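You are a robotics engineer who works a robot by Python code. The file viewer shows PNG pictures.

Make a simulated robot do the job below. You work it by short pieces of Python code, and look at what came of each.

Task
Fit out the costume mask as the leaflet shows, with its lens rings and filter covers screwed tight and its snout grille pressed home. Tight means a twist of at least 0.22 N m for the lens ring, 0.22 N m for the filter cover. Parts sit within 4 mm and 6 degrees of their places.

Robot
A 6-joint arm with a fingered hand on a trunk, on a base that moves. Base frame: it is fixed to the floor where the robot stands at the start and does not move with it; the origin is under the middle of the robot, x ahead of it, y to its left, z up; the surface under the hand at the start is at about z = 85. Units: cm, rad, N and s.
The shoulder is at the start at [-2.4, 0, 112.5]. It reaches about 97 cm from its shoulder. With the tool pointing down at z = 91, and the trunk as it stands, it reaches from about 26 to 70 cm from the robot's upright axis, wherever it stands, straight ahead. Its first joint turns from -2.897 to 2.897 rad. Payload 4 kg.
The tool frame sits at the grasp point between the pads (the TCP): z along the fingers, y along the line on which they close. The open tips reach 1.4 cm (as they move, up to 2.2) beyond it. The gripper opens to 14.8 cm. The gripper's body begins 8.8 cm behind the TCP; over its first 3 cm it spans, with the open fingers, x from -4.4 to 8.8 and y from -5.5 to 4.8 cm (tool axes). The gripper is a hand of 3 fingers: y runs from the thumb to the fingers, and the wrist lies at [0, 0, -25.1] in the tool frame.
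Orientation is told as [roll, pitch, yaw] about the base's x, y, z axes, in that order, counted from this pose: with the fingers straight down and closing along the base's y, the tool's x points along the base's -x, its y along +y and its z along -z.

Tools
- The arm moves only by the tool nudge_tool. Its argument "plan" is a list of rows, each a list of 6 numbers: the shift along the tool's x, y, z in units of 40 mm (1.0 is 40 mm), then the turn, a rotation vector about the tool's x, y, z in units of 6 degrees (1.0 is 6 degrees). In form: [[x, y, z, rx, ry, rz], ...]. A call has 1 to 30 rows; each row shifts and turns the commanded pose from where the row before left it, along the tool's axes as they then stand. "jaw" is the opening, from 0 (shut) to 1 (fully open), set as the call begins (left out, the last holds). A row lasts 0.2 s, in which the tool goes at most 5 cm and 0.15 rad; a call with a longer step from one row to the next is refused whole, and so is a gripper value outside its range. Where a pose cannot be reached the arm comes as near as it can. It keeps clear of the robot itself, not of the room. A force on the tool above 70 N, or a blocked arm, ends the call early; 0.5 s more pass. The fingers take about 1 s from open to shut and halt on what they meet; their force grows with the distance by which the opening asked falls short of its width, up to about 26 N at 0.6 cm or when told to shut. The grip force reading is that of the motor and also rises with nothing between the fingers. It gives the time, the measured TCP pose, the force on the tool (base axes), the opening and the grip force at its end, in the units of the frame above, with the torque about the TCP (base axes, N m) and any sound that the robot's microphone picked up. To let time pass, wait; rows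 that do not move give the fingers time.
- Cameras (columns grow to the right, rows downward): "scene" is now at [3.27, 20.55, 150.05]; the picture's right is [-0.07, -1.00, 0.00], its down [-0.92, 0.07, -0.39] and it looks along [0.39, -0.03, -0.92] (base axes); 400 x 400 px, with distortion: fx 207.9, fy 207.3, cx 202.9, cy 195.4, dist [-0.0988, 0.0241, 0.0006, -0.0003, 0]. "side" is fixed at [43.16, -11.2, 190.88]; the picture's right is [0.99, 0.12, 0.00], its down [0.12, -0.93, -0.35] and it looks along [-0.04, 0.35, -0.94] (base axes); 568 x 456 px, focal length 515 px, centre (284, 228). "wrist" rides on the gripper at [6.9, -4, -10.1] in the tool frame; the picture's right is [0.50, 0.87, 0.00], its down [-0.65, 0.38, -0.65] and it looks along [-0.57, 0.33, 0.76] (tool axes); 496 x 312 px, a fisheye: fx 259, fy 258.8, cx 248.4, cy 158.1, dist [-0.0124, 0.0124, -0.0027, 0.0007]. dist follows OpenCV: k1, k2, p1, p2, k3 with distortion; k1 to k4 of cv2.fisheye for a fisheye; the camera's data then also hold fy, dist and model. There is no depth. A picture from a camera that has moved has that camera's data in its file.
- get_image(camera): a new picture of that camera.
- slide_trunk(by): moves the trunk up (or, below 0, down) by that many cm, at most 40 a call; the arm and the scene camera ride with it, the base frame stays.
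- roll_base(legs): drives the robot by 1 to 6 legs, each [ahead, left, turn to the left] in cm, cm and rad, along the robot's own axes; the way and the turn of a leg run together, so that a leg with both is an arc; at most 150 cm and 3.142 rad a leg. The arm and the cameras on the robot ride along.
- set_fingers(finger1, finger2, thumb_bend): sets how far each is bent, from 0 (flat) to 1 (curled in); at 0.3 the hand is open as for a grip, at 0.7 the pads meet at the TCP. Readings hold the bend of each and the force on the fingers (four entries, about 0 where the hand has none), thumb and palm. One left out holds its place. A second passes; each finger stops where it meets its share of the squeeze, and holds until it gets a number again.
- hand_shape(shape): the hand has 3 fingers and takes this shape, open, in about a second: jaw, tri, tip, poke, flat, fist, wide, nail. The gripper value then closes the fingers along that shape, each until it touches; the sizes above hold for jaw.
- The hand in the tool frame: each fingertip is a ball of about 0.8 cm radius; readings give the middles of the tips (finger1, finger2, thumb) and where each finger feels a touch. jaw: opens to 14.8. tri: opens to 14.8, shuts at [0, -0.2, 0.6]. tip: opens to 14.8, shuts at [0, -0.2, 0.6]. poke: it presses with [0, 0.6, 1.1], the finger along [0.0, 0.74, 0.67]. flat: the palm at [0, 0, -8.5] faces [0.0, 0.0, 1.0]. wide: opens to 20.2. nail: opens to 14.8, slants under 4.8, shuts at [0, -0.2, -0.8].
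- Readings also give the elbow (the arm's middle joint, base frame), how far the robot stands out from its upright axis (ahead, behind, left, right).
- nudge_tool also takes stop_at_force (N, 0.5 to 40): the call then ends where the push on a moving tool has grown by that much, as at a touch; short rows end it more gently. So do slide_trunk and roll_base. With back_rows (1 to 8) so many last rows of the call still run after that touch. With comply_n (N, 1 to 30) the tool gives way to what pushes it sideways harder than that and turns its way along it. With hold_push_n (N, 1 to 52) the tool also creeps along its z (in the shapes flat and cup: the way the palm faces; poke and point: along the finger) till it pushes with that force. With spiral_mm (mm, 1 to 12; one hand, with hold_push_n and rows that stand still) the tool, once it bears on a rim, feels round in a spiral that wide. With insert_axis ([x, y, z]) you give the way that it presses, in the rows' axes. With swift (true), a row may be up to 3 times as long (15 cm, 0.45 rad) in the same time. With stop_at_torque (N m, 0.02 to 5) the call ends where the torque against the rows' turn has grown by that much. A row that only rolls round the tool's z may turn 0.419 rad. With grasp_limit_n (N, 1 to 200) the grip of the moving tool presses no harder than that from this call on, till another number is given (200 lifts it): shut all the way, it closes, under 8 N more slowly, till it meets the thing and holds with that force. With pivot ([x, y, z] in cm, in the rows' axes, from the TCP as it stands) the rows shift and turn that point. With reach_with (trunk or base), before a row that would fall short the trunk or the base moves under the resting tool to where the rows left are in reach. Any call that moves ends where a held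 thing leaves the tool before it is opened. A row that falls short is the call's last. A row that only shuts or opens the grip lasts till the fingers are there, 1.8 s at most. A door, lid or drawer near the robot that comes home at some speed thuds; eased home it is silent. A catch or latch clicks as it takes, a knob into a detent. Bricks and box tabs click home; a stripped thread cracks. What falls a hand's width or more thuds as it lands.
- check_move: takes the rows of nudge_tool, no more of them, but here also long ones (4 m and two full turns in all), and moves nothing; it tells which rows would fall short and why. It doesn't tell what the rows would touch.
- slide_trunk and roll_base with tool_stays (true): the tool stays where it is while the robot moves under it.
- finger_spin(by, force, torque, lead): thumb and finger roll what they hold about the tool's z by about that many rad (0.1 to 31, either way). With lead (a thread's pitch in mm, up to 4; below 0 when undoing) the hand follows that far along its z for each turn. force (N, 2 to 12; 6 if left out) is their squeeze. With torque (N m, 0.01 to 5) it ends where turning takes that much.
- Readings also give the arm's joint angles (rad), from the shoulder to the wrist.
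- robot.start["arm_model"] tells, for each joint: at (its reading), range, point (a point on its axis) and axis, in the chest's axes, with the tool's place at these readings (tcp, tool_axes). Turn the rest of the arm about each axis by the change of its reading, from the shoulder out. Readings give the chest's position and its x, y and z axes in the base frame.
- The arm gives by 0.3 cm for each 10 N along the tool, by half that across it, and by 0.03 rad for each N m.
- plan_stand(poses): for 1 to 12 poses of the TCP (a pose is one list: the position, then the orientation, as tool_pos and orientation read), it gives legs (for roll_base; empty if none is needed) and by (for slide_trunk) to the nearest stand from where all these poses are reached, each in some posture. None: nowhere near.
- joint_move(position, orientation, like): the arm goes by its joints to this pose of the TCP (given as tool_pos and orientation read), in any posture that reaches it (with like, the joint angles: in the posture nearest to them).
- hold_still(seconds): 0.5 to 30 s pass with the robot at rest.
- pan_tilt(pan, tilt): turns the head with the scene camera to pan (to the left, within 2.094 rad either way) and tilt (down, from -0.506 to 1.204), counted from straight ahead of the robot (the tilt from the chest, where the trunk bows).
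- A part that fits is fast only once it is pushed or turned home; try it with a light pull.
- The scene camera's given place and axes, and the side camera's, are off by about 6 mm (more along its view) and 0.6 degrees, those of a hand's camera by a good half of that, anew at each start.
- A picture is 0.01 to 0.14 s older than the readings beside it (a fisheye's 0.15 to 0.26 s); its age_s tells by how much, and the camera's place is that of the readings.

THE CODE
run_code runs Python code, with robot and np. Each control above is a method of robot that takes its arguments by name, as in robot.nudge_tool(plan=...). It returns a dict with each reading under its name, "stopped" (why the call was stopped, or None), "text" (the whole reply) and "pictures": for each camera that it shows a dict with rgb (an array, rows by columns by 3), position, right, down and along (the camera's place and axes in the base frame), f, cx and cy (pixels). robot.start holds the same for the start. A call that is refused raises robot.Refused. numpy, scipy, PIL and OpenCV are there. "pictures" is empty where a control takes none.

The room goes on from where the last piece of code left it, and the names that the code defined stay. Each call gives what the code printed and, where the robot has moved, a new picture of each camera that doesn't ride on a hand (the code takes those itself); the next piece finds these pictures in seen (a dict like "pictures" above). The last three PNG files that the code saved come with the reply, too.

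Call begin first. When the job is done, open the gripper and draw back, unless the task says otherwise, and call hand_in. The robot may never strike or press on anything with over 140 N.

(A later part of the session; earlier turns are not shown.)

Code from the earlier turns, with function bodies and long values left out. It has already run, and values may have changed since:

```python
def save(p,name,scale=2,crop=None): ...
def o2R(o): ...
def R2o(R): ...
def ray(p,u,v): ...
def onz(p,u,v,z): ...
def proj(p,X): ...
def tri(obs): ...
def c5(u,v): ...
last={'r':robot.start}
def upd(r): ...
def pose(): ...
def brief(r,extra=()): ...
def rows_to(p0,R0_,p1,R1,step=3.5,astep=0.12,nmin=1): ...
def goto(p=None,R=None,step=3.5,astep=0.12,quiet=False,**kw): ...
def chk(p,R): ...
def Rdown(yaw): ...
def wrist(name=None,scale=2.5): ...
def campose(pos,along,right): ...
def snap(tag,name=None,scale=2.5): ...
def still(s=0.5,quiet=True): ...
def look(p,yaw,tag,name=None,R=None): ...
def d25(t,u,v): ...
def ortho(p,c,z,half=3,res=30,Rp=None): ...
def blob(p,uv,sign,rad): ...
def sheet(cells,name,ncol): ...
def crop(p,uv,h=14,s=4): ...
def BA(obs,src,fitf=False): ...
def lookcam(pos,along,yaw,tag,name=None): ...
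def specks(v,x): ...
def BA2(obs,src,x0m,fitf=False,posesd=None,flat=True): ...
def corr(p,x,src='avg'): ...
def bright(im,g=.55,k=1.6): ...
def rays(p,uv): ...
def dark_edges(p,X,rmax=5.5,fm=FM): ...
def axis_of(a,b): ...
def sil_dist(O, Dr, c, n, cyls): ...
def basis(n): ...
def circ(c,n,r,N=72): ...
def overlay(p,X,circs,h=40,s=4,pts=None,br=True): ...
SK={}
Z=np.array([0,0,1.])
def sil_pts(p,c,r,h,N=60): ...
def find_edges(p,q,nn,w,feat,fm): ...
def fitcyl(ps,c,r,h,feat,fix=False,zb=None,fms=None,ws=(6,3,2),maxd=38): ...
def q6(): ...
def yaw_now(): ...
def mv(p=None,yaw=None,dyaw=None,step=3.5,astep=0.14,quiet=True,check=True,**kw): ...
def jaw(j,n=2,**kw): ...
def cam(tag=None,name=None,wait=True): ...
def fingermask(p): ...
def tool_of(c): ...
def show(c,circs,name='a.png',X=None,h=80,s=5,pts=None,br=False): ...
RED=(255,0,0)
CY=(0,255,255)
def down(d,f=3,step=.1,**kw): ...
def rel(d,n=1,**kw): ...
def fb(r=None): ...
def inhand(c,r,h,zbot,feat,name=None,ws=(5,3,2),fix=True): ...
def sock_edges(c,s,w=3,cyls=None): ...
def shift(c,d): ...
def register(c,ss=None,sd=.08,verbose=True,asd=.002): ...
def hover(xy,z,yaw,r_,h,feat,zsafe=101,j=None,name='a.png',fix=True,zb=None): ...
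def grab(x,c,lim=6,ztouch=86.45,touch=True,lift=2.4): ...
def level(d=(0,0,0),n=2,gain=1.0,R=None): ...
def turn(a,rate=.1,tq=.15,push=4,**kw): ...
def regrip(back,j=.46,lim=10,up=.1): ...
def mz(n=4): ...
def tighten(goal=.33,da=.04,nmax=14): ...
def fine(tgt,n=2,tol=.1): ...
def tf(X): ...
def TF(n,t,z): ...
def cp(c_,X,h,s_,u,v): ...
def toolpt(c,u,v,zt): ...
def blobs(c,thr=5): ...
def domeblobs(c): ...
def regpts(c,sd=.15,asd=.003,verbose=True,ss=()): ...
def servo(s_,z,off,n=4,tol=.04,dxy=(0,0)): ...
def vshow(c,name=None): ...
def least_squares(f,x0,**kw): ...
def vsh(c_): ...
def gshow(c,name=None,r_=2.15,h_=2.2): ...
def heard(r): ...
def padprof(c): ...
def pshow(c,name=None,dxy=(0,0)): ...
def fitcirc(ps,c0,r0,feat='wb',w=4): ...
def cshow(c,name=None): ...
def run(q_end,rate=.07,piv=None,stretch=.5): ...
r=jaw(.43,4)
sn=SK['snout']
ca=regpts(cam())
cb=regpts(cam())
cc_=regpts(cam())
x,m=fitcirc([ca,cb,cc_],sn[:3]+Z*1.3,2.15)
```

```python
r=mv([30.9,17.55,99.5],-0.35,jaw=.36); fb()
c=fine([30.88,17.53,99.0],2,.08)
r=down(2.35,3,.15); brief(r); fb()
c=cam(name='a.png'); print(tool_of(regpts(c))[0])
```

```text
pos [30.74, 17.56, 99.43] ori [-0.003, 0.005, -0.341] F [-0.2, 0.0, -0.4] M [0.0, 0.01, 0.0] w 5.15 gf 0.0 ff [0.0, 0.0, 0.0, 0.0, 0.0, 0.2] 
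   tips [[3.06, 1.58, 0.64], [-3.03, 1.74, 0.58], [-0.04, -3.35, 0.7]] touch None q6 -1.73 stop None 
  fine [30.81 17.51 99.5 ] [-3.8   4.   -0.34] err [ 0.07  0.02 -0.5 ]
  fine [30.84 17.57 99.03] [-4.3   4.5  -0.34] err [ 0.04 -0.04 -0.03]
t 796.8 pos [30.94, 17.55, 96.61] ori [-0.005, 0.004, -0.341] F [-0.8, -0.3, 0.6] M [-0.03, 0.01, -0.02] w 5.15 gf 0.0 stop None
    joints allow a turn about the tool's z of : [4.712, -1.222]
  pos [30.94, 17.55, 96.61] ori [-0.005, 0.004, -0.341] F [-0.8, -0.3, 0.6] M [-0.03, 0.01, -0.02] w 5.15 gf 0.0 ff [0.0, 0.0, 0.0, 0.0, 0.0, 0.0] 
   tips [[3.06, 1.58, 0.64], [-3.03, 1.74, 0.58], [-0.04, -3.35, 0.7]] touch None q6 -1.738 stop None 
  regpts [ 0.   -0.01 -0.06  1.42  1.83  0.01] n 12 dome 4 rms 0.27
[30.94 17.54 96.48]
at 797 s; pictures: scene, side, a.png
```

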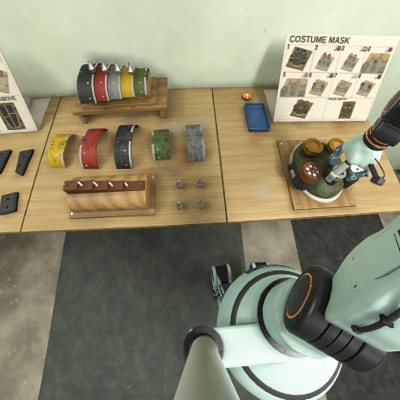

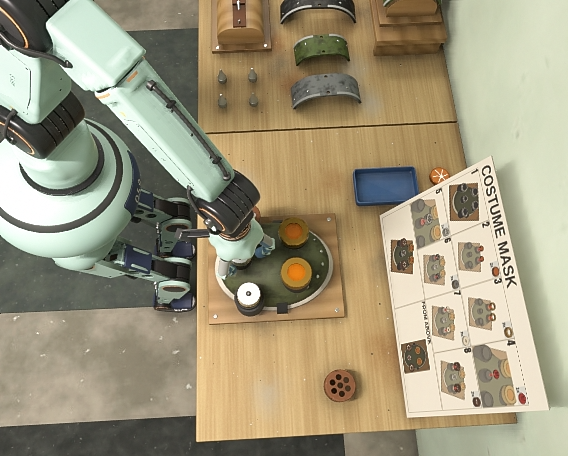

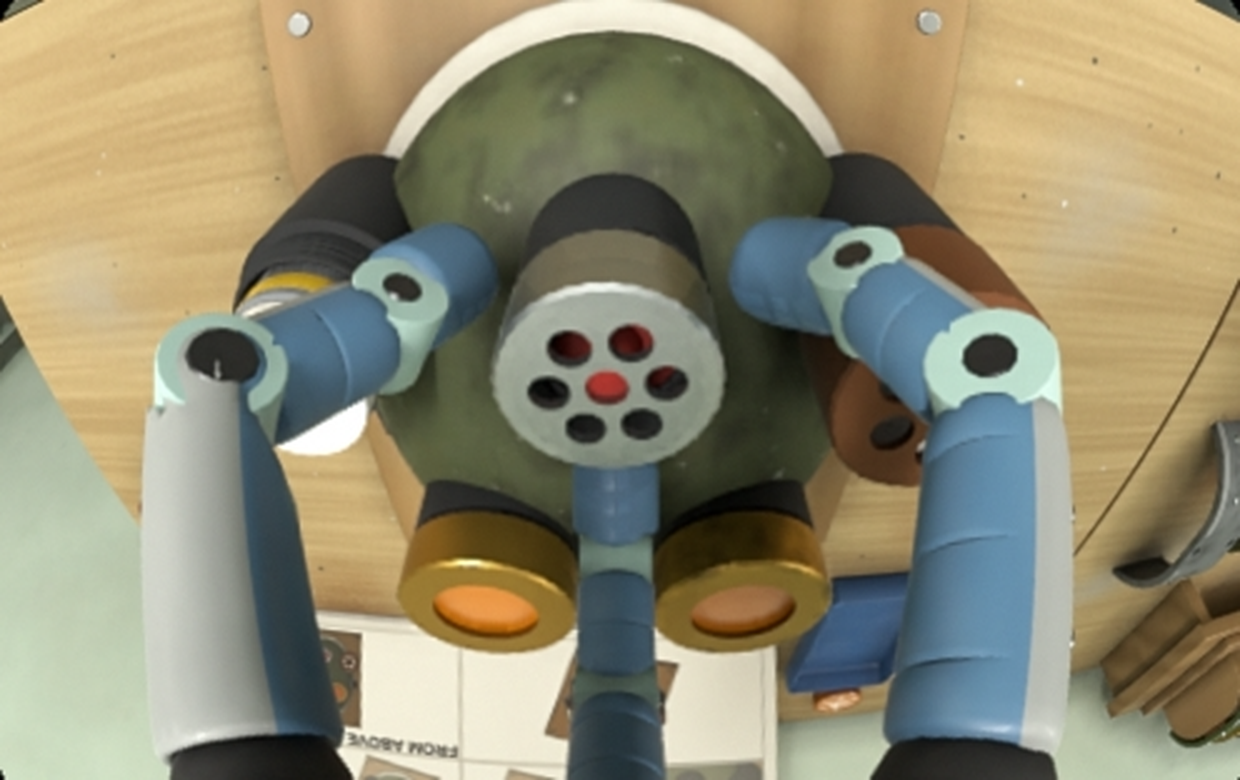

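```python
r=jaw(0,5,grasp_limit_n=7); fb(); print(heard(r))
r=still(1); print(r['mean force'],r['moment'])
c=cam(name='a.png'); print(tool_of(regpts(c))[0])
```

```text
pos [30.95, 17.53, 96.6] ori [-0.005, 0.004, -0.341] F [-0.33, -0.45, 0.15] M [-0.03, -0.03, 0.01] w 3.74 gf 4.8 ff [4.8, 4.6, 0.0, 0.0, 5.6, 0.0] 
   tips [[2.39, 1.37, 0.61], [-2.36, 1.43, 0.57], [0.01, -2.76, 0.66]] touch [[1.92, 1.02, 0.58], [-1.78, 1.25, 0.63], [-0.12, -2.11, 0.57]] q6 -1.738 stop None 
[]
[-0.54, -0.63, 0.24] [-0.02, 0.0, 0.02]
  regpts [-0.06 -0.04 -0.05  1.45  0.01  0.32] n 15 dome 5 rms 0.23
[30.9  17.49 96.49]
at 800 s; pictures: scene, side, a.png
```

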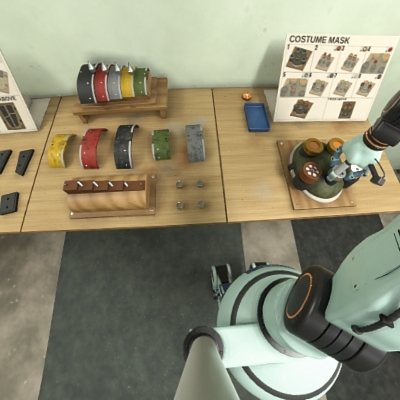

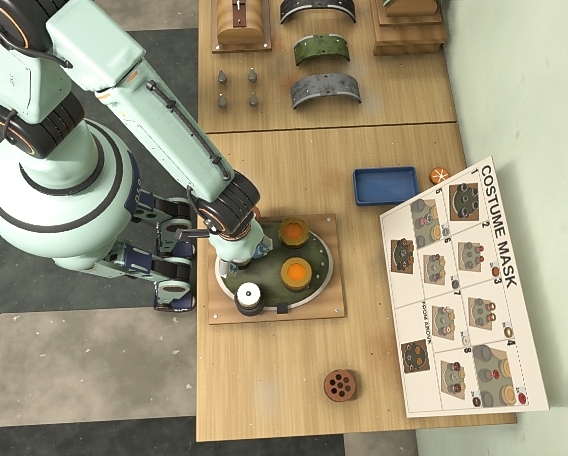

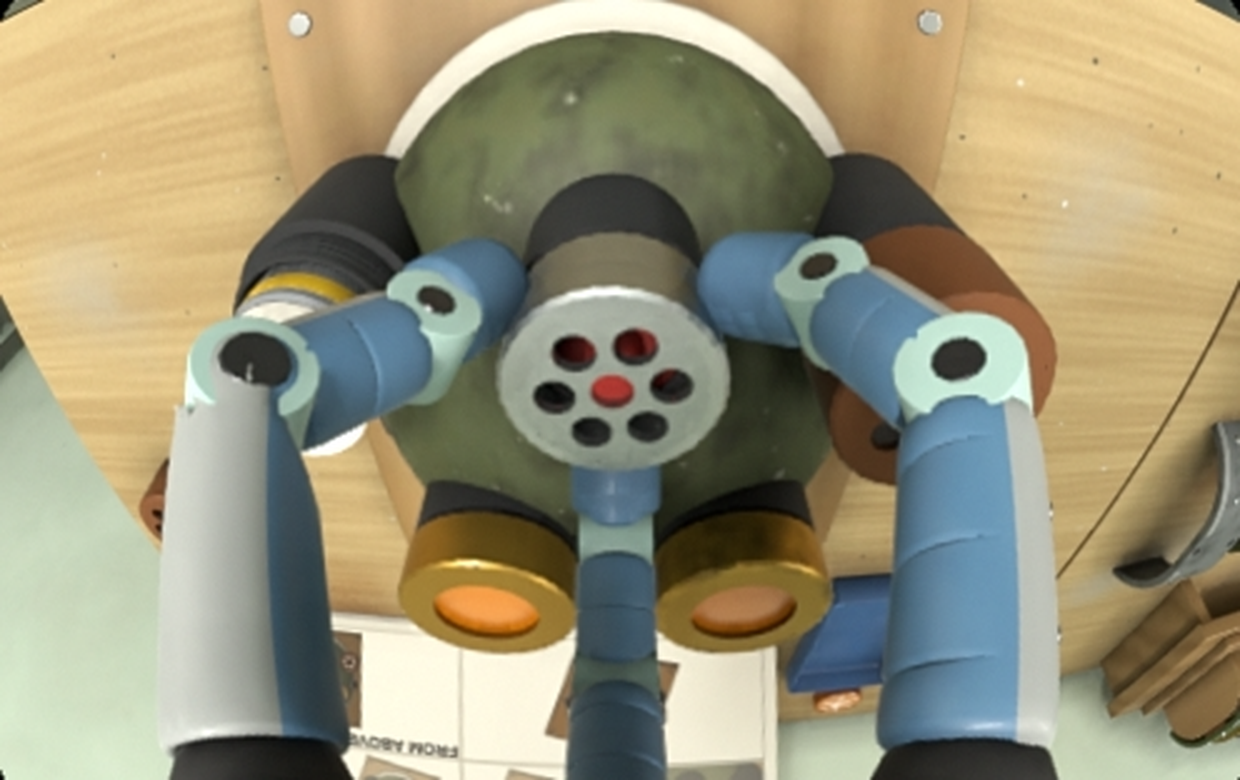

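```python
r=turn(.095,.05,tq=.15,push=0); print(heard(r))
r=jaw(0,3,grasp_limit_n=18); fb(); print(heard(r))
for f in (5,8,12):
    r=upd(robot.nudge_tool(plan=[[0]*6]*8,hold_push_n=f)); print(f,r['tool_pos'],r['force'],r['moment'],heard(r),r['stopped'])
c=cam(name='a.png'); print(tool_of(regpts(c))[0]); fb()
```

```text
q6 -1.637 pos [30.99, 17.61, 96.43] ori [-0.003, 0.004, -0.438] F [-0.9, -0.2, 1.8] M [-0.01, 0.02, 0.0] ff [5.5, 4.7, 0.1, 0.0, 6.9, 0.0] stop None {}
[]
  pos [30.98, 17.62, 96.41] ori [-0.003, 0.004, -0.438] F [-0.98, -0.11, 1.46] M [-0.02, 0.02, -0.03] w 3.72 gf 12.5 ff [13.4, 12.6, 0.1, 0.1, 14.4, 0.0] 
   tips [[2.27, 1.37, 0.56], [-2.3, 1.36, 0.6], [0.07, -2.54, 0.61]] touch [[1.98, 0.97, 0.61], [-1.82, 1.19, 0.51], [-0.06, -2.17, 0.52]] q6 -1.639 stop None 
[]
5 [31.0, 17.51, 96.44] [-0.7, -1.0, 5.0] [-0.09, 0.09, -0.01] ['heard: snap'] None
8 [31.01, 17.53, 96.42] [-2.5, -2.9, 7.7] [-0.11, 0.06, 0.0] [] None
12 [31.0, 17.54, 96.3] [-3.1, -2.8, 11.4] [-0.13, 0.09, -0.02] [] None
  regpts [-0.09 -0.11  0.06  1.14 -0.62  0.26] n 11 dome 4 rms 0.20
[30.92 17.46 96.32]
  pos [31.01, 17.53, 96.3] ori [-0.007, 0.0, -0.439] F [-3.24, -2.45, 11.19] M [-0.1, 0.09, -0.03] w 3.78 gf 18.0 ff [18.2, 16.6, 0.0, 0.1, 22.4, 0.1] 
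   tips [[2.31, 1.27, 0.47], [-2.26, 1.35, 0.54], [0.07, -2.54, 0.61]] touch [[1.95, 0.97, 0.55], [-1.79, 1.12, 0.44], [-0.14, -2.04, 0.56]] q6 -1.63 stop None
at 808 s; pictures: scene, side, a.png
```

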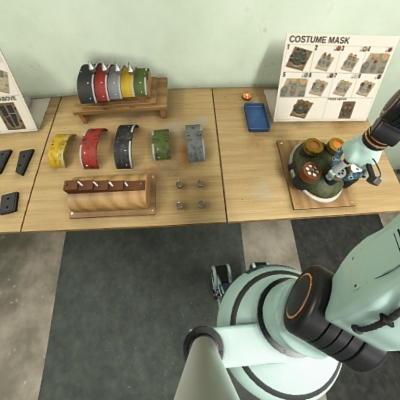

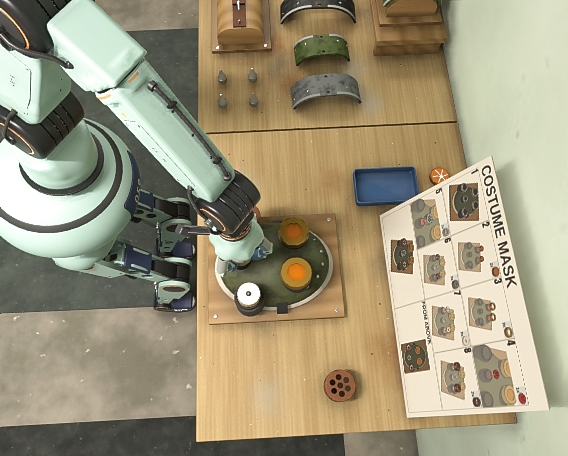

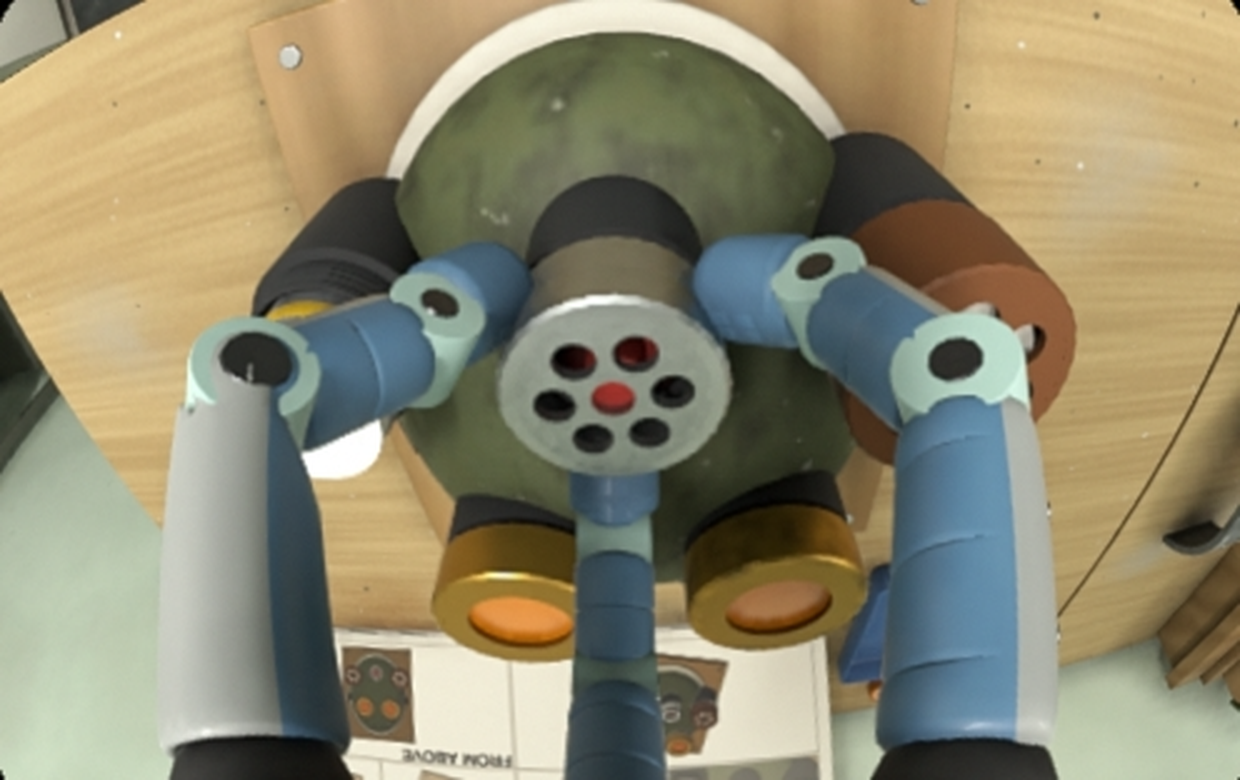

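```python
r=upd(robot.nudge_tool(plan=[[0]*6]*6,hold_push_n=4)); print(r['tool_pos'],r['force'],heard(r))
r=jaw(.36,4,grasp_limit_n=10); fb(); print(heard(r))
c0=regpts(cam())
r=rel([0,0,2.5],4); print(heard(r))
c1=regpts(cam(name='a.png'))
r=rel([0,0,2.5],2); print(heard(r))
mv(None,0.5); c2=regpts(cam())
x,m=fitcirc([c0,c1,c2],np.array([30.9,17.55,96.9]),2.1); print(x[:3]-[30.9,17.55,95.59],x[3],np.degrees(x[4:]),m)
fb()
```

```text
[31.0, 17.54, 96.34] [-2.5, -2.8, 6.3] []
  pos [31.0, 17.54, 96.35] ori [-0.007, 0.002, -0.439] F [-0.02, -0.35, 0.35] M [0.01, 0.01, -0.02] w 5.28 gf 0.1 ff [0.0, 0.0, 0.0, 0.0, 0.1, 0.1] 
   tips [[3.0, 1.64, 0.61], [-2.99, 1.71, 0.61], [0.0, -3.49, 0.65]] touch None q6 -1.634 stop None 
[]
  regpts [-0.08 -0.12  0.06  1.7  -0.52 -0.12] n 13 dome 4 rms 0.24
[]
  regpts [ 0.03 -0.07 -0.04 -0.62  0.86 -0.17] n 12 dome 4 rms 0.30
[]
  regpts [ 0.12 -0.03  0.01 -0.82  1.95 -1.65] n 9 dome 4 rms 0.26
[-0.01 -0.    1.36] 2.1762482678371247 [-0.39 -0.21] 0.011686625518327887
  pos [30.89, 17.47, 101.25] ori [-0.002, -0.001, 0.5] F [-0.02, 0.06, -0.02] M [-0.05, 0.02, -0.03] w 5.28 gf 0.0 ff [0.0, 0.0, 0.0, 0.1, 0.0, 0.1] 
   tips [[3.0, 1.64, 0.61], [-2.99, 1.71, 0.61], [0.0, -3.49, 0.65]] touch None q6 -2.569 stop None
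at 817 s; pictures: scene, side, a.png
```

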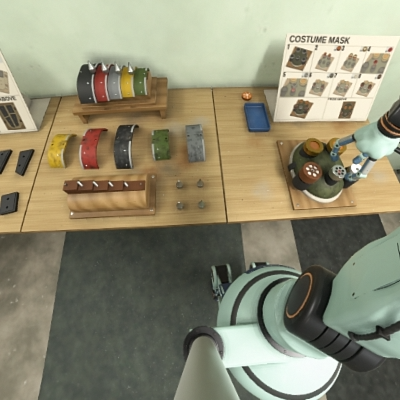

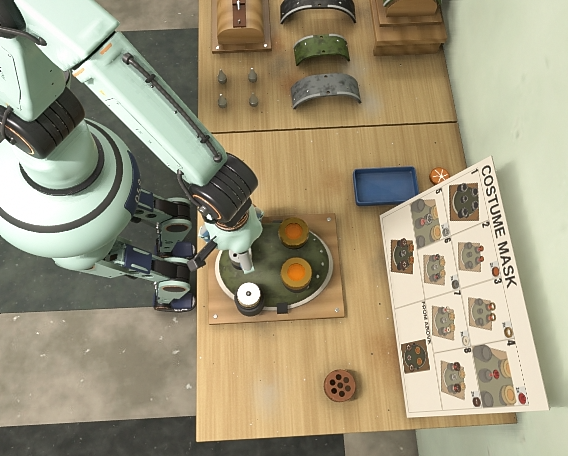

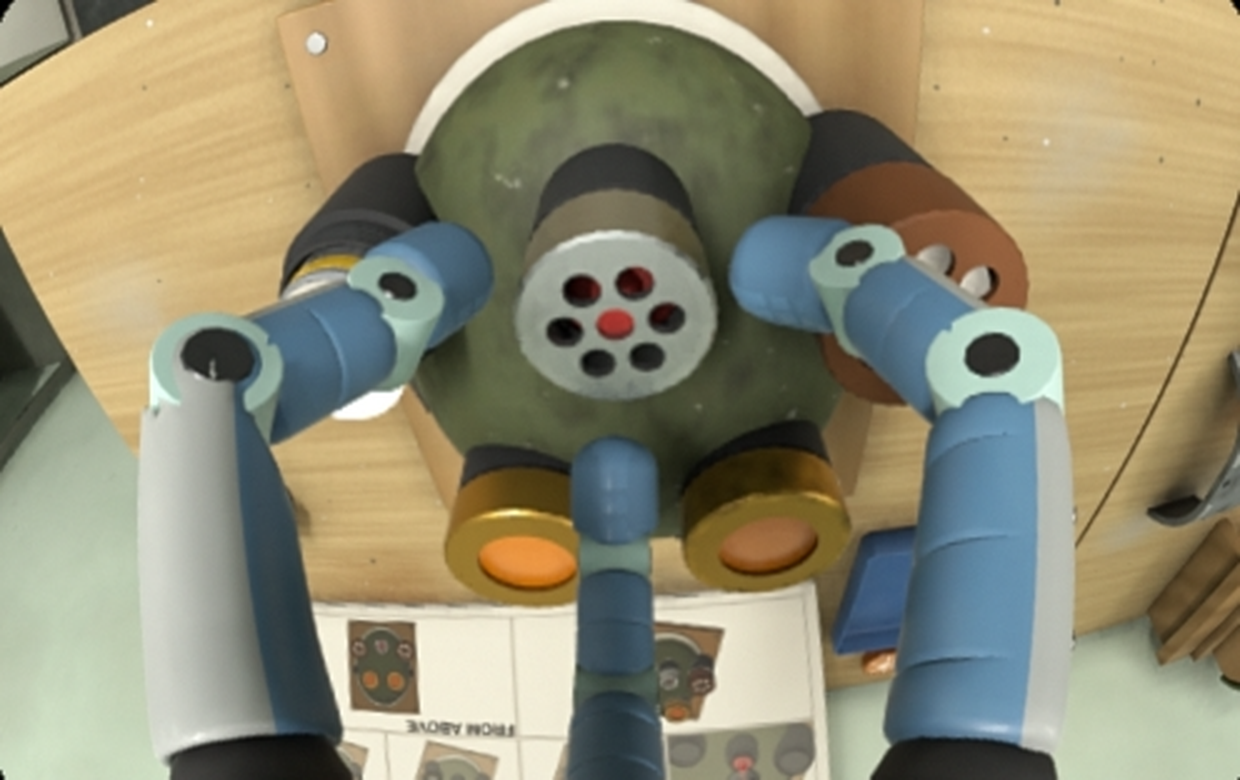

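```python
s=SK['filL']
r=mv([30.65,25.35,101.3],-0.49,jaw=.47); fb()
r=mv([30.65,25.35,98.6],-0.49)
c=servo('filL',98.4,np.zeros(3),2,.06)
r=down(2.5,2.5,.15); brief(r); fb(); print(heard(r))
c=regpts(cam(name='a.png')); print(tool_of(c)[0])
```

```text
pos [30.79, 25.51, 101.28] ori [-0.007, -0.002, -0.492] F [0.3, -0.1, 1.2] M [0.02, -0.02, -0.02] w 6.87 gf 0.1 ff [0.0, 0.1, 0.0, 0.0, 0.1, 0.1] 
   tips [[3.73, 2.08, 0.53], [-3.69, 2.15, 0.58], [0.07, -4.26, 0.56]] touch None q6 -1.351 stop None 
  regpts [-0.11 -0.12  0.02  1.09 -0.69  1.96] n 14 dome 5 rms 0.25
  tool [30.63 25.31 98.48] read [30.71, 25.4, 98.51] [0.001, 0.002, -0.493] err [ 0.05  0.1  -0.08]
  regpts [-0.03 -0.09  0.04  2.14 -0.12  2.14] n 15 dome 6 rms 0.28
  tool [30.62 25.4  98.48] read [30.72, 25.44, 98.52] [0.001, 0.002, -0.493] err [ 0.06  0.01 -0.08]
  regpts [-0.03 -0.11  0.02  1.42 -0.92  0.79] n 13 dome 5 rms 0.17
  tool [30.69 25.43 98.59] read [30.67, 25.56, 98.65] [0.001, 0.002, -0.493] err [-0.01 -0.02 -0.19]
t 826.1 pos [30.6, 25.44, 96.06] ori [0.001, 0.002, -0.493] F [-0.5, 0.2, -0.2] M [0.01, 0.04, -0.03] w 6.9 gf 0.1 stop None
    joints allow a turn about the tool's z of : [4.363, -1.571]
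  pos [30.6, 25.44, 96.06] ori [0.001, 0.002, -0.493] F [-0.5, 0.2, -0.2] M [0.01, 0.04, -0.03] w 6.9 gf 0.1 ff [0.0, 0.1, 0.0, 0.1, 0.0, 0.0] 
   tips [[3.73, 2.08, 0.53], [-3.69, 2.15, 0.58], [0.07, -4.26, 0.56]] touch None q6 -1.386 stop None 
[]
  regpts [-0.04 -0.06 -0.02  0.23 -1.08  1.44] n 14 dome 4 rms 0.30
[30.59 25.38 96.04]
at 827 s; pictures: scene, side, a.png
```

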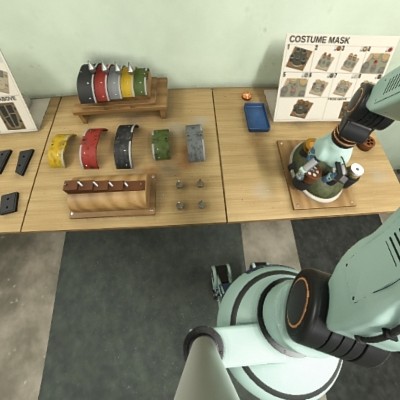

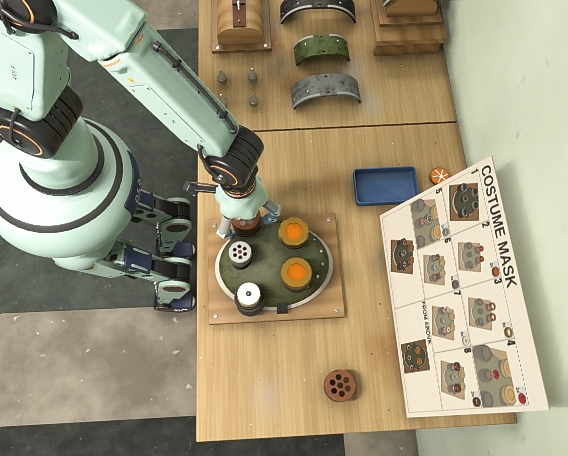

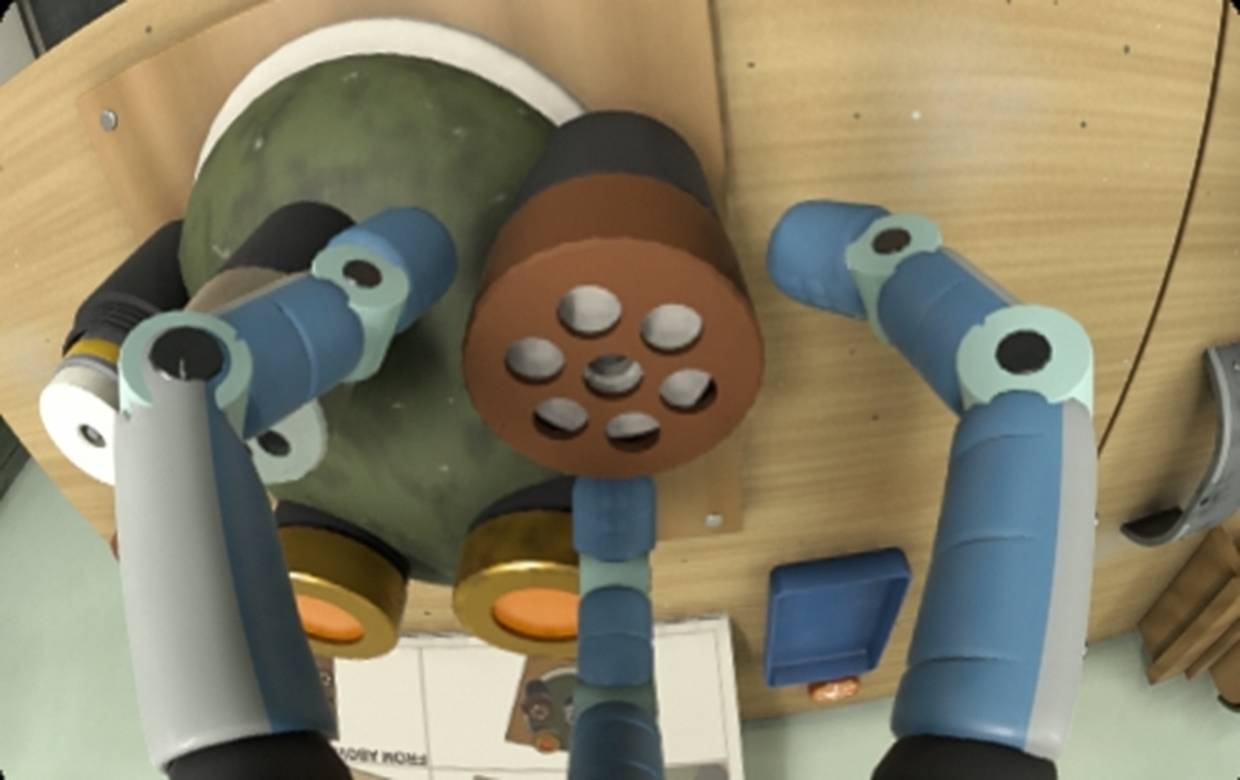

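```python
r=down(.3,2.5,.1); fb()
r=jaw(0,3,grasp_limit_n=10); fb(); print(heard(r))
TOT={'filL':2.25,'filR':0}
def yaw_(): return last['r']['orientation'][2]
def stroke(key,yend,rate=.07,tq=.13):
    y0=yaw_(); ok=True
    while yaw_()>yend+.04:
        r=turn(min(.55,yaw_()-yend),rate,tq=tq,push=0)
        if heard(r): print(heard(r)); ok=False; break
        if r['stopped'] or r['moment'][2]>.12: ok=False; break
    TOT[key]+=y0-yaw_(); print('total',round(TOT[key],2)); return ok
ok=stroke('filL',-1.53)
c=cam(name='a.png'); fb()
```

```text
pos [30.8, 25.48, 95.82] ori [0.001, 0.002, -0.493] F [0.3, -0.1, 0.7] M [-0.02, -0.01, -0.02] w 6.9 gf 0.1 ff [0.1, 0.1, 0.1, 0.0, 0.1, 0.0] 
   tips [[3.73, 2.08, 0.53], [-3.69, 2.15, 0.58], [0.07, -4.26, 0.56]] touch None q6 -1.384 stop None 
  pos [30.73, 25.45, 95.76] ori [0.001, 0.002, -0.493] F [0.12, -0.01, 0.16] M [-0.04, 0.02, -0.03] w 5.41 gf 10.2 ff [8.2, 8.2, 0.1, 0.1, 8.3, 0.2] 
   tips [[2.98, 1.67, 0.56], [-2.97, 1.75, 0.63], [0.0, -3.54, 0.62]] touch [[2.56, 1.55, 0.6], [-2.53, 1.5, 0.6], [-0.02, -2.86, 0.58]] q6 -1.384 stop None 
[]
q6 -0.846 pos [30.76, 25.44, 95.75] ori [0.002, 0.006, -1.037] F [-0.4, -1.0, -0.4] M [-0.05, 0.02, 0.05] ff [8.8, 8.9, 0.0, 0.1, 9.6, 0.0] stop None {}
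q6 -0.351 pos [30.75, 25.42, 95.74] ori [0.001, 0.001, -1.528] F [-0.3, 0.7, 0.4] M [0.02, 0.0, 0.01] ff [9.1, 8.4, 0.0, 0.0, 9.2, 0.0] stop None {}
total 3.29
  pos [30.75, 25.41, 95.74] ori [0.001, 0.003, -1.528] F [-0.19, 1.98, 0.06] M [0.0, 0.0, -0.01] w 5.26 gf 9.9 ff [9.2, 8.4, 0.0, 0.0, 9.3, 0.0] 
   tips [[2.98, 1.67, 0.56], [-2.86, 1.69, 0.62], [0.0, -3.54, 0.62]] touch [[2.39, 1.43, 0.6], [-2.48, 1.36, 0.63], [-0.02, -2.85, 0.56]] q6 -0.353 stop None
at 833 s; pictures: scene, side, a.png
```

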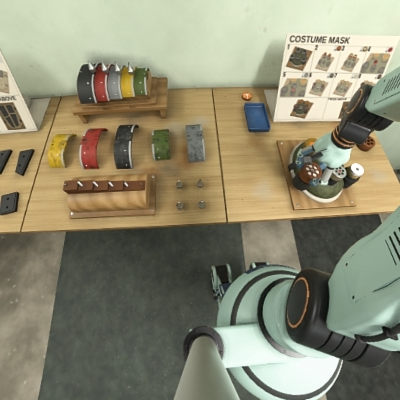

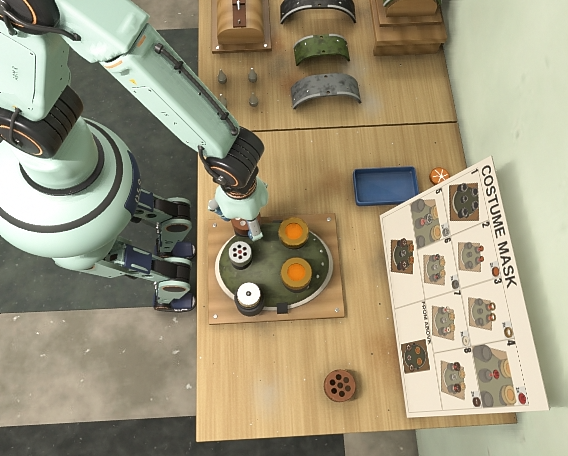

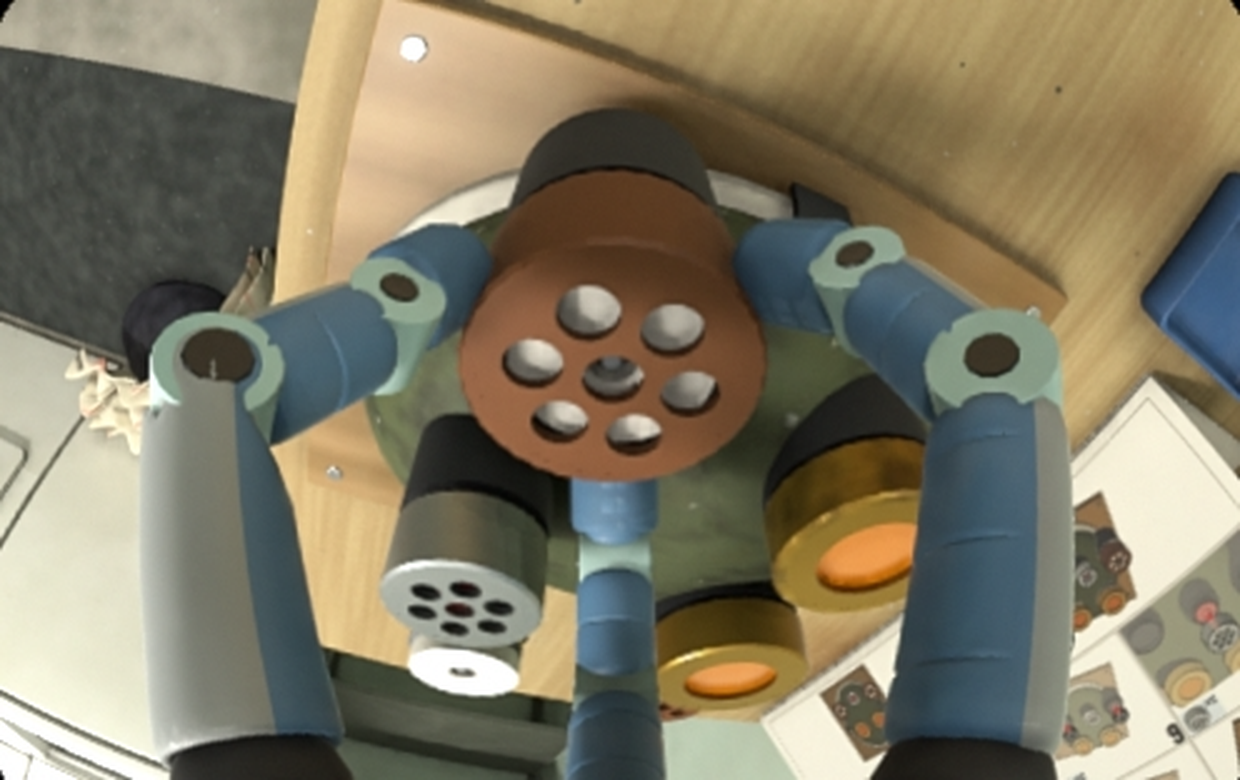

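```python
def back(y0,xy,z,j=.45,lim=10):
    r=jaw(j,3)
    if heard(r): print(heard(r))
    assert max(r['finger forces'])<1.0,r['finger forces']
    P,R=pose(); a=y0-yaw_(); n=int(np.ceil(a/.13))
    r=upd(robot.nudge_tool(plan=[[0,0,0,0,0,float(-a/n/np.radians(6))]]*n+[[0]*6],stop_at_torque=.12))
    assert not r['stopped'] and not heard(r),(r['stopped'],heard(r))
    P,R=pose(); e=np.r_[xy,z]-P; o=R2o(R)
    if np.linalg.norm(e)>.13 or np.hypot(o[0],o[1])>.008: r=level(e,2,.6 if np.hypot(o[0],o[1])>.008 else 0)
    r=jaw(0,3,grasp_limit_n=lim); print('grip',r['tool_pos'],r['orientation'],r['width'],r['finger forces'],r['force'],heard(r))
    return r
for k in range(3):
    back(-.49,[30.72,25.42],95.72-.03*k)
    ok=stroke('filL',-1.53)
    if not ok: break
c=cam(name='a.png'); fb()
```

```text
grip [30.74, 25.36, 95.72] [0.0, 0.003, -0.498] 5.32 [8.1, 7.5, 0.1, 0.1, 8.8, 0.1] [-0.9, -0.7, -0.4] []
q6 -0.836 pos [30.71, 25.54, 95.76] ori [0.0, 0.003, -1.04] F [0.6, -0.2, 0.2] M [0.0, 0.01, 0.04] ff [8.9, 8.5, 0.0, 0.0, 9.4, 0.1] stop None {}
q6 -0.339 pos [30.74, 25.58, 95.77] ori [-0.006, 0.003, -1.534] F [-2.0, -2.9, -0.2] M [0.01, 0.03, 0.06] ff [7.8, 8.3, 0.0, 0.0, 10.6, 0.0] stop None {}
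total 4.32
grip [30.83, 25.31, 95.65] [-0.002, 0.003, -0.49] 5.24 [8.0, 8.2, 0.1, 0.0, 10.1, 0.0] [-1.1, -1.4, -0.3] []
q6 -0.841 pos [30.57, 25.39, 95.54] ori [0.002, 0.004, -1.041] F [0.4, -2.2, 0.4] M [-0.03, 0.02, 0.06] ff [7.9, 9.5, 0.1, 0.1, 10.5, 0.1] stop None {}
q6 -0.358 pos [30.55, 25.36, 95.52] ori [0.0, 0.004, -1.527] F [0.7, 1.5, 0.3] M [0.02, -0.05, 0.03] ff [9.6, 8.2, 0.0, 0.0, 10.1, 0.1] stop None {}
total 5.36
grip [30.68, 25.44, 95.64] [0.003, 0.006, -0.497] 5.25 [8.6, 8.4, 0.0, 0.0, 9.6, 0.0] [-0.6, -0.3, 0.0] []
q6 -0.845 pos [30.74, 25.39, 95.52] ori [0.002, 0.004, -1.038] F [-0.6, 1.1, -0.1] M [-0.03, 0.02, 0.05] ff [8.6, 9.0, 0.0, 0.1, 10.2, 0.0] stop None {}
q6 -0.351 pos [30.74, 25.41, 95.49] ori [-0.002, 0.008, -1.536] F [1.1, -0.4, 0.7] M [-0.01, 0.02, -0.01] ff [8.5, 9.2, 0.0, 0.1, 9.9, 0.0] stop None {}
total 6.4
  pos [30.73, 25.41, 95.5] ori [-0.002, 0.008, -1.534] F [-0.13, 0.25, -0.02] M [-0.01, 0.01, 0.0] w 5.33 gf 10.1 ff [8.7, 8.9, 0.1, 0.0, 9.7, 0.1] 
   tips [[2.9, 1.78, 0.68], [-3.0, 1.66, 0.5], [-0.02, -3.36, 0.65]] touch [[2.5, 1.51, 0.6], [-2.64, 1.47, 0.49], [0.02, -2.82, 0.57]] q6 -0.351 stop None
at 860 s; pictures: scene, side, a.png
```

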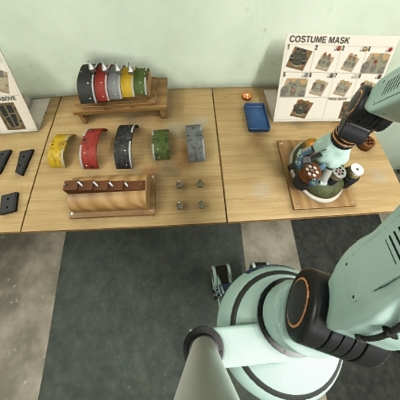

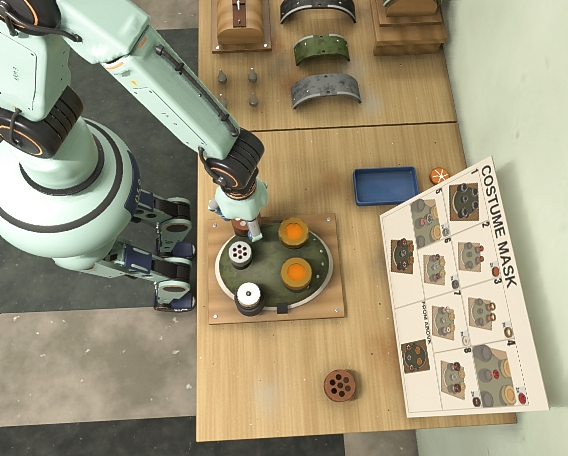

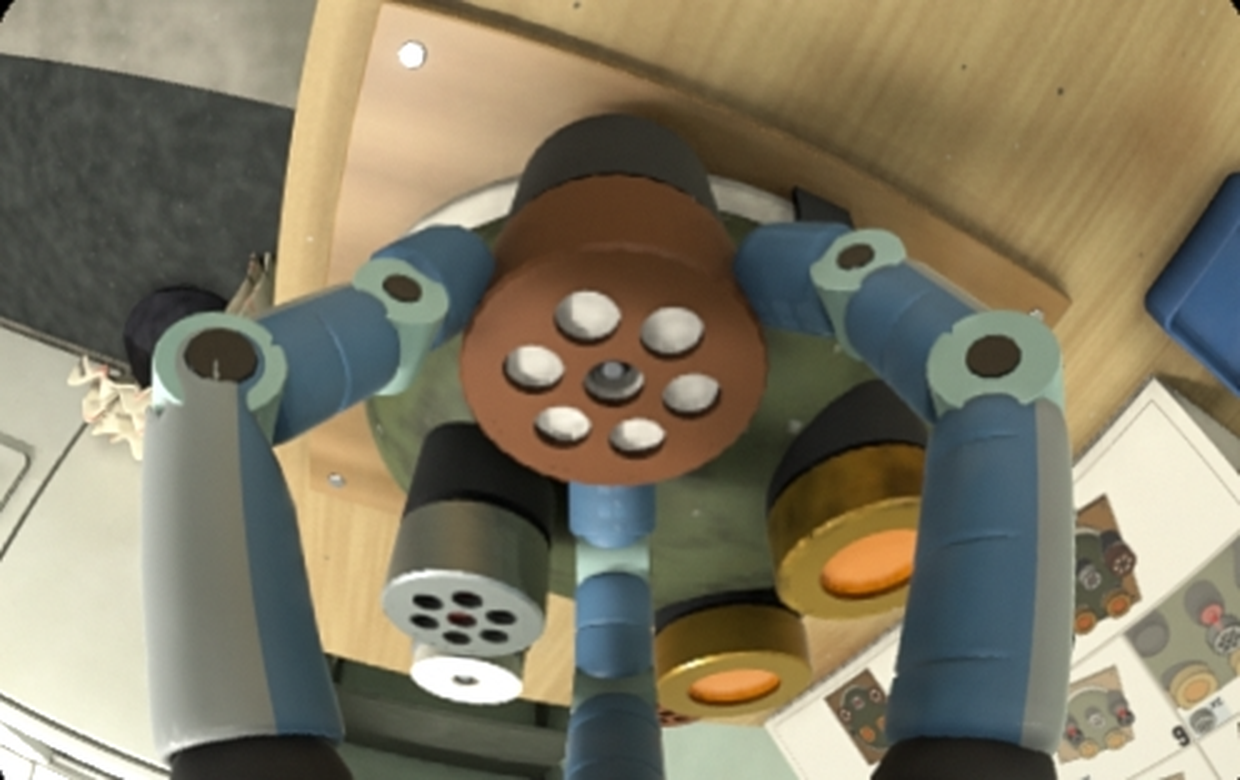

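```python
for k in range(4):
    back(-.49,[30.72,25.42],95.58-.04*k)
    ok=stroke('filL',-1.53,rate=.05)
    if not ok: break
c=cam(name='a.png'); fb()
```

```text
grip [30.63, 25.42, 95.56] [0.001, 0.002, -0.489] 5.34 [8.3, 8.4, 0.0, 0.0, 9.8, 0.1] [-0.2, -0.8, 0.1] []
q6 -0.852 pos [30.68, 25.55, 95.58] ori [0.001, 0.005, -1.031] F [-1.1, 3.4, -0.1] M [-0.01, -0.06, 0.02] ff [9.6, 8.8, 0.0, 0.1, 9.3, 0.1] stop None {}
q6 -0.342 pos [30.63, 25.54, 95.6] ori [0.005, 0.004, -1.538] F [0.0, -0.7, -0.4] M [-0.04, -0.04, -0.01] ff [7.8, 8.9, 0.1, 0.1, 9.2, 0.0] stop None {}
total 7.45
grip [30.78, 25.31, 95.51] [0.005, 0.006, -0.49] 5.18 [8.0, 8.4, 0.0, 0.0, 9.2, 0.0] [-0.1, -1.8, -0.1] []
q6 -0.852 pos [30.77, 25.33, 95.53] ori [0.004, 0.007, -1.037] F [-0.1, 0.0, -2.8] M [-0.03, -0.03, 0.05] ff [8.8, 8.6, 0.0, 0.0, 9.2, 0.0] stop None {}
q6 -0.368 pos [30.79, 25.33, 95.52] ori [0.003, 0.008, -1.526] F [-0.4, 1.8, -0.9] M [0.01, -0.03, 0.06] ff [9.1, 8.3, 0.0, 0.0, 9.9, 0.0] stop None {}
total 8.48
grip [30.51, 25.41, 95.34] [0.001, 0.0, -0.492] 5.23 [7.8, 9.1, 0.0, 0.1, 9.4, 0.0] [-0.2, -1.1, -0.8] []
q6 -0.864 pos [30.53, 25.45, 95.33] ori [0.002, 0.001, -1.011] F [-0.5, -0.6, -0.6] M [-0.02, 0.01, 0.08] ff [8.5, 9.4, 0.0, 0.0, 10.5, 0.0] stop stopped in row 11: the torque grew by the amount asked; the commanded pose is now the measured one {'stopped in row 11': 'the torque grew by the amount asked; the commanded pose is now the measured one'}
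total 9.0
  pos [30.53, 25.45, 95.33] ori [0.002, 0.001, -1.011] F [-0.09, -0.62, -0.19] M [-0.02, 0.01, 0.09] w 5.22 gf 9.8 ff [8.5, 9.6, 0.0, 0.0, 10.6, 0.0] 
   tips [[2.94, 1.72, 0.59], [-2.89, 1.69, 0.61], [0.01, -3.44, 0.57]] touch [[2.53, 1.47, 0.62], [-2.65, 1.42, 0.58], [0.07, -2.87, 0.56]] q6 -0.864 stop None
at 891 s; pictures: scene, side, a.png
```

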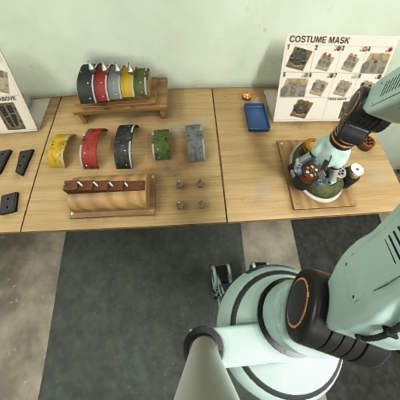

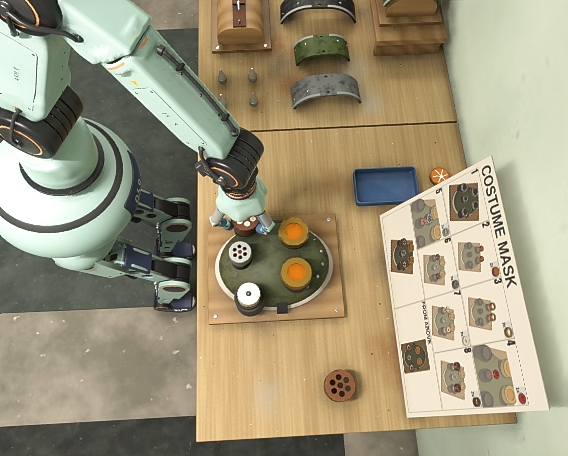

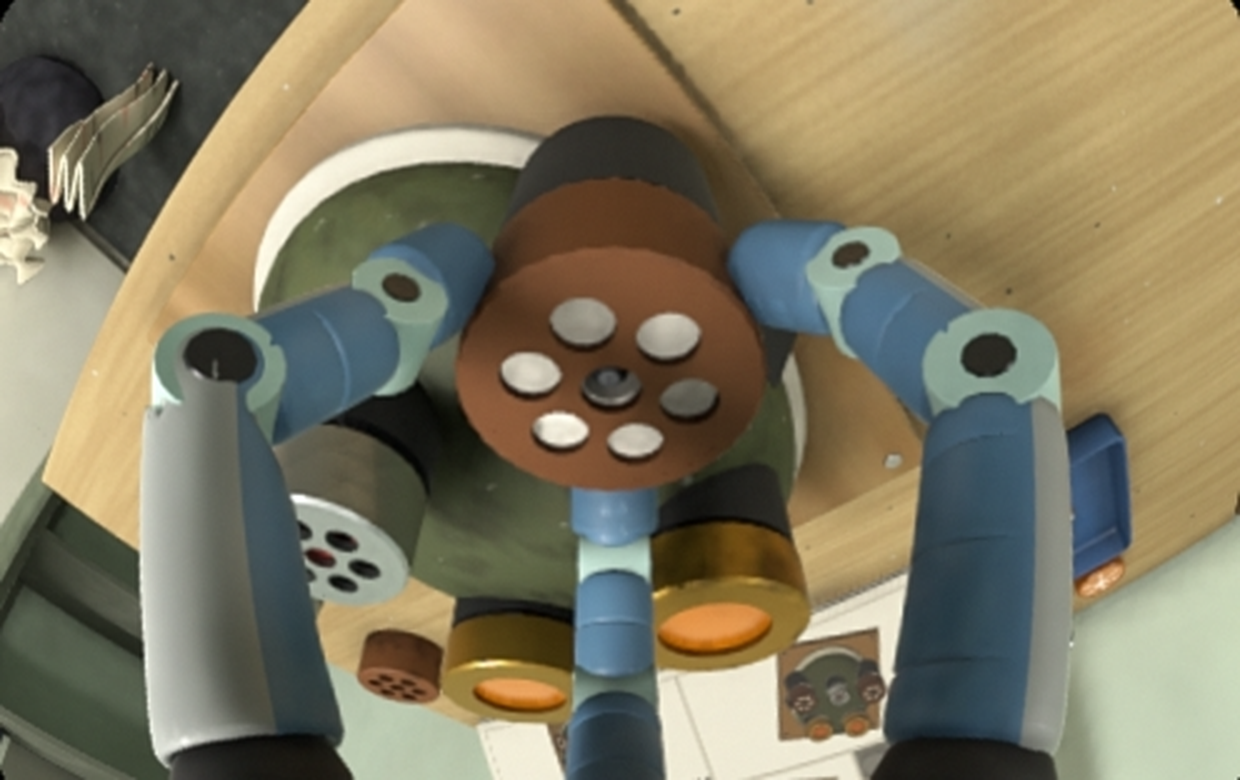

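```python
r=jaw(0,3,grasp_limit_n=14)
m=tighten(.33,.04,12); print(m,yaw_())
c=cam(name='a.png'); fb()
```

```text
q6 -0.829 Mz 0.160 [30.51, 25.45, 95.31] [2.37, -0.56, -0.02] [12.8, 13.9, 0.0, 0.1, 13.6, 0.0] [] None
q6 -0.787 Mz 0.180 [30.68, 25.47, 95.25] [0.64, -0.16, -0.08] [13.1, 13.5, 0.0, 0.1, 14.9, 0.1] [] None
q6 -0.752 Mz 0.213 [30.71, 25.51, 95.25] [1.03, -2.84, -0.12] [11.5, 13.9, 0.0, 0.0, 15.6, 0.1] [] None
q6 -0.710 Mz 0.247 [30.69, 25.51, 95.27] [1.74, -2.91, -0.05] [11.4, 14.2, 0.0, 0.0, 14.1, 0.1] [] None
q6 -0.681 Mz 0.273 [30.68, 25.49, 95.28] [2.46, -2.63, 0.24] [11.0, 14.3, 0.0, 0.1, 14.1, 0.0] [] None
q6 -0.637 Mz 0.323 [30.71, 25.47, 95.27] [0.56, -2.74, -0.07] [10.9, 13.7, 0.0, 0.0, 14.6, 0.1] [] None
q6 -0.586 Mz 0.357 [30.71, 25.48, 95.27] [0.27, -3.72, 0.35] [10.6, 13.9, 0.1, 0.1, 15.0, 0.1] [] None
0.35666666666666663 -1.284
  pos [30.71, 25.48, 95.27] ori [0.002, 0.0, -1.284] F [0.49, -3.63, -0.21] M [-0.03, 0.02, 0.35] w 5.23 gf 14.1 ff [10.6, 13.9, 0.0, 0.0, 15.0, 0.0] 
   tips [[2.94, 1.58, 0.56], [-2.89, 1.69, 0.61], [0.01, -3.44, 0.57]] touch [[2.53, 1.44, 0.64], [-2.58, 1.46, 0.58], [-0.02, -2.92, 0.61]] q6 -0.586 stop None
at 904 s; pictures: scene, side, a.png
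```

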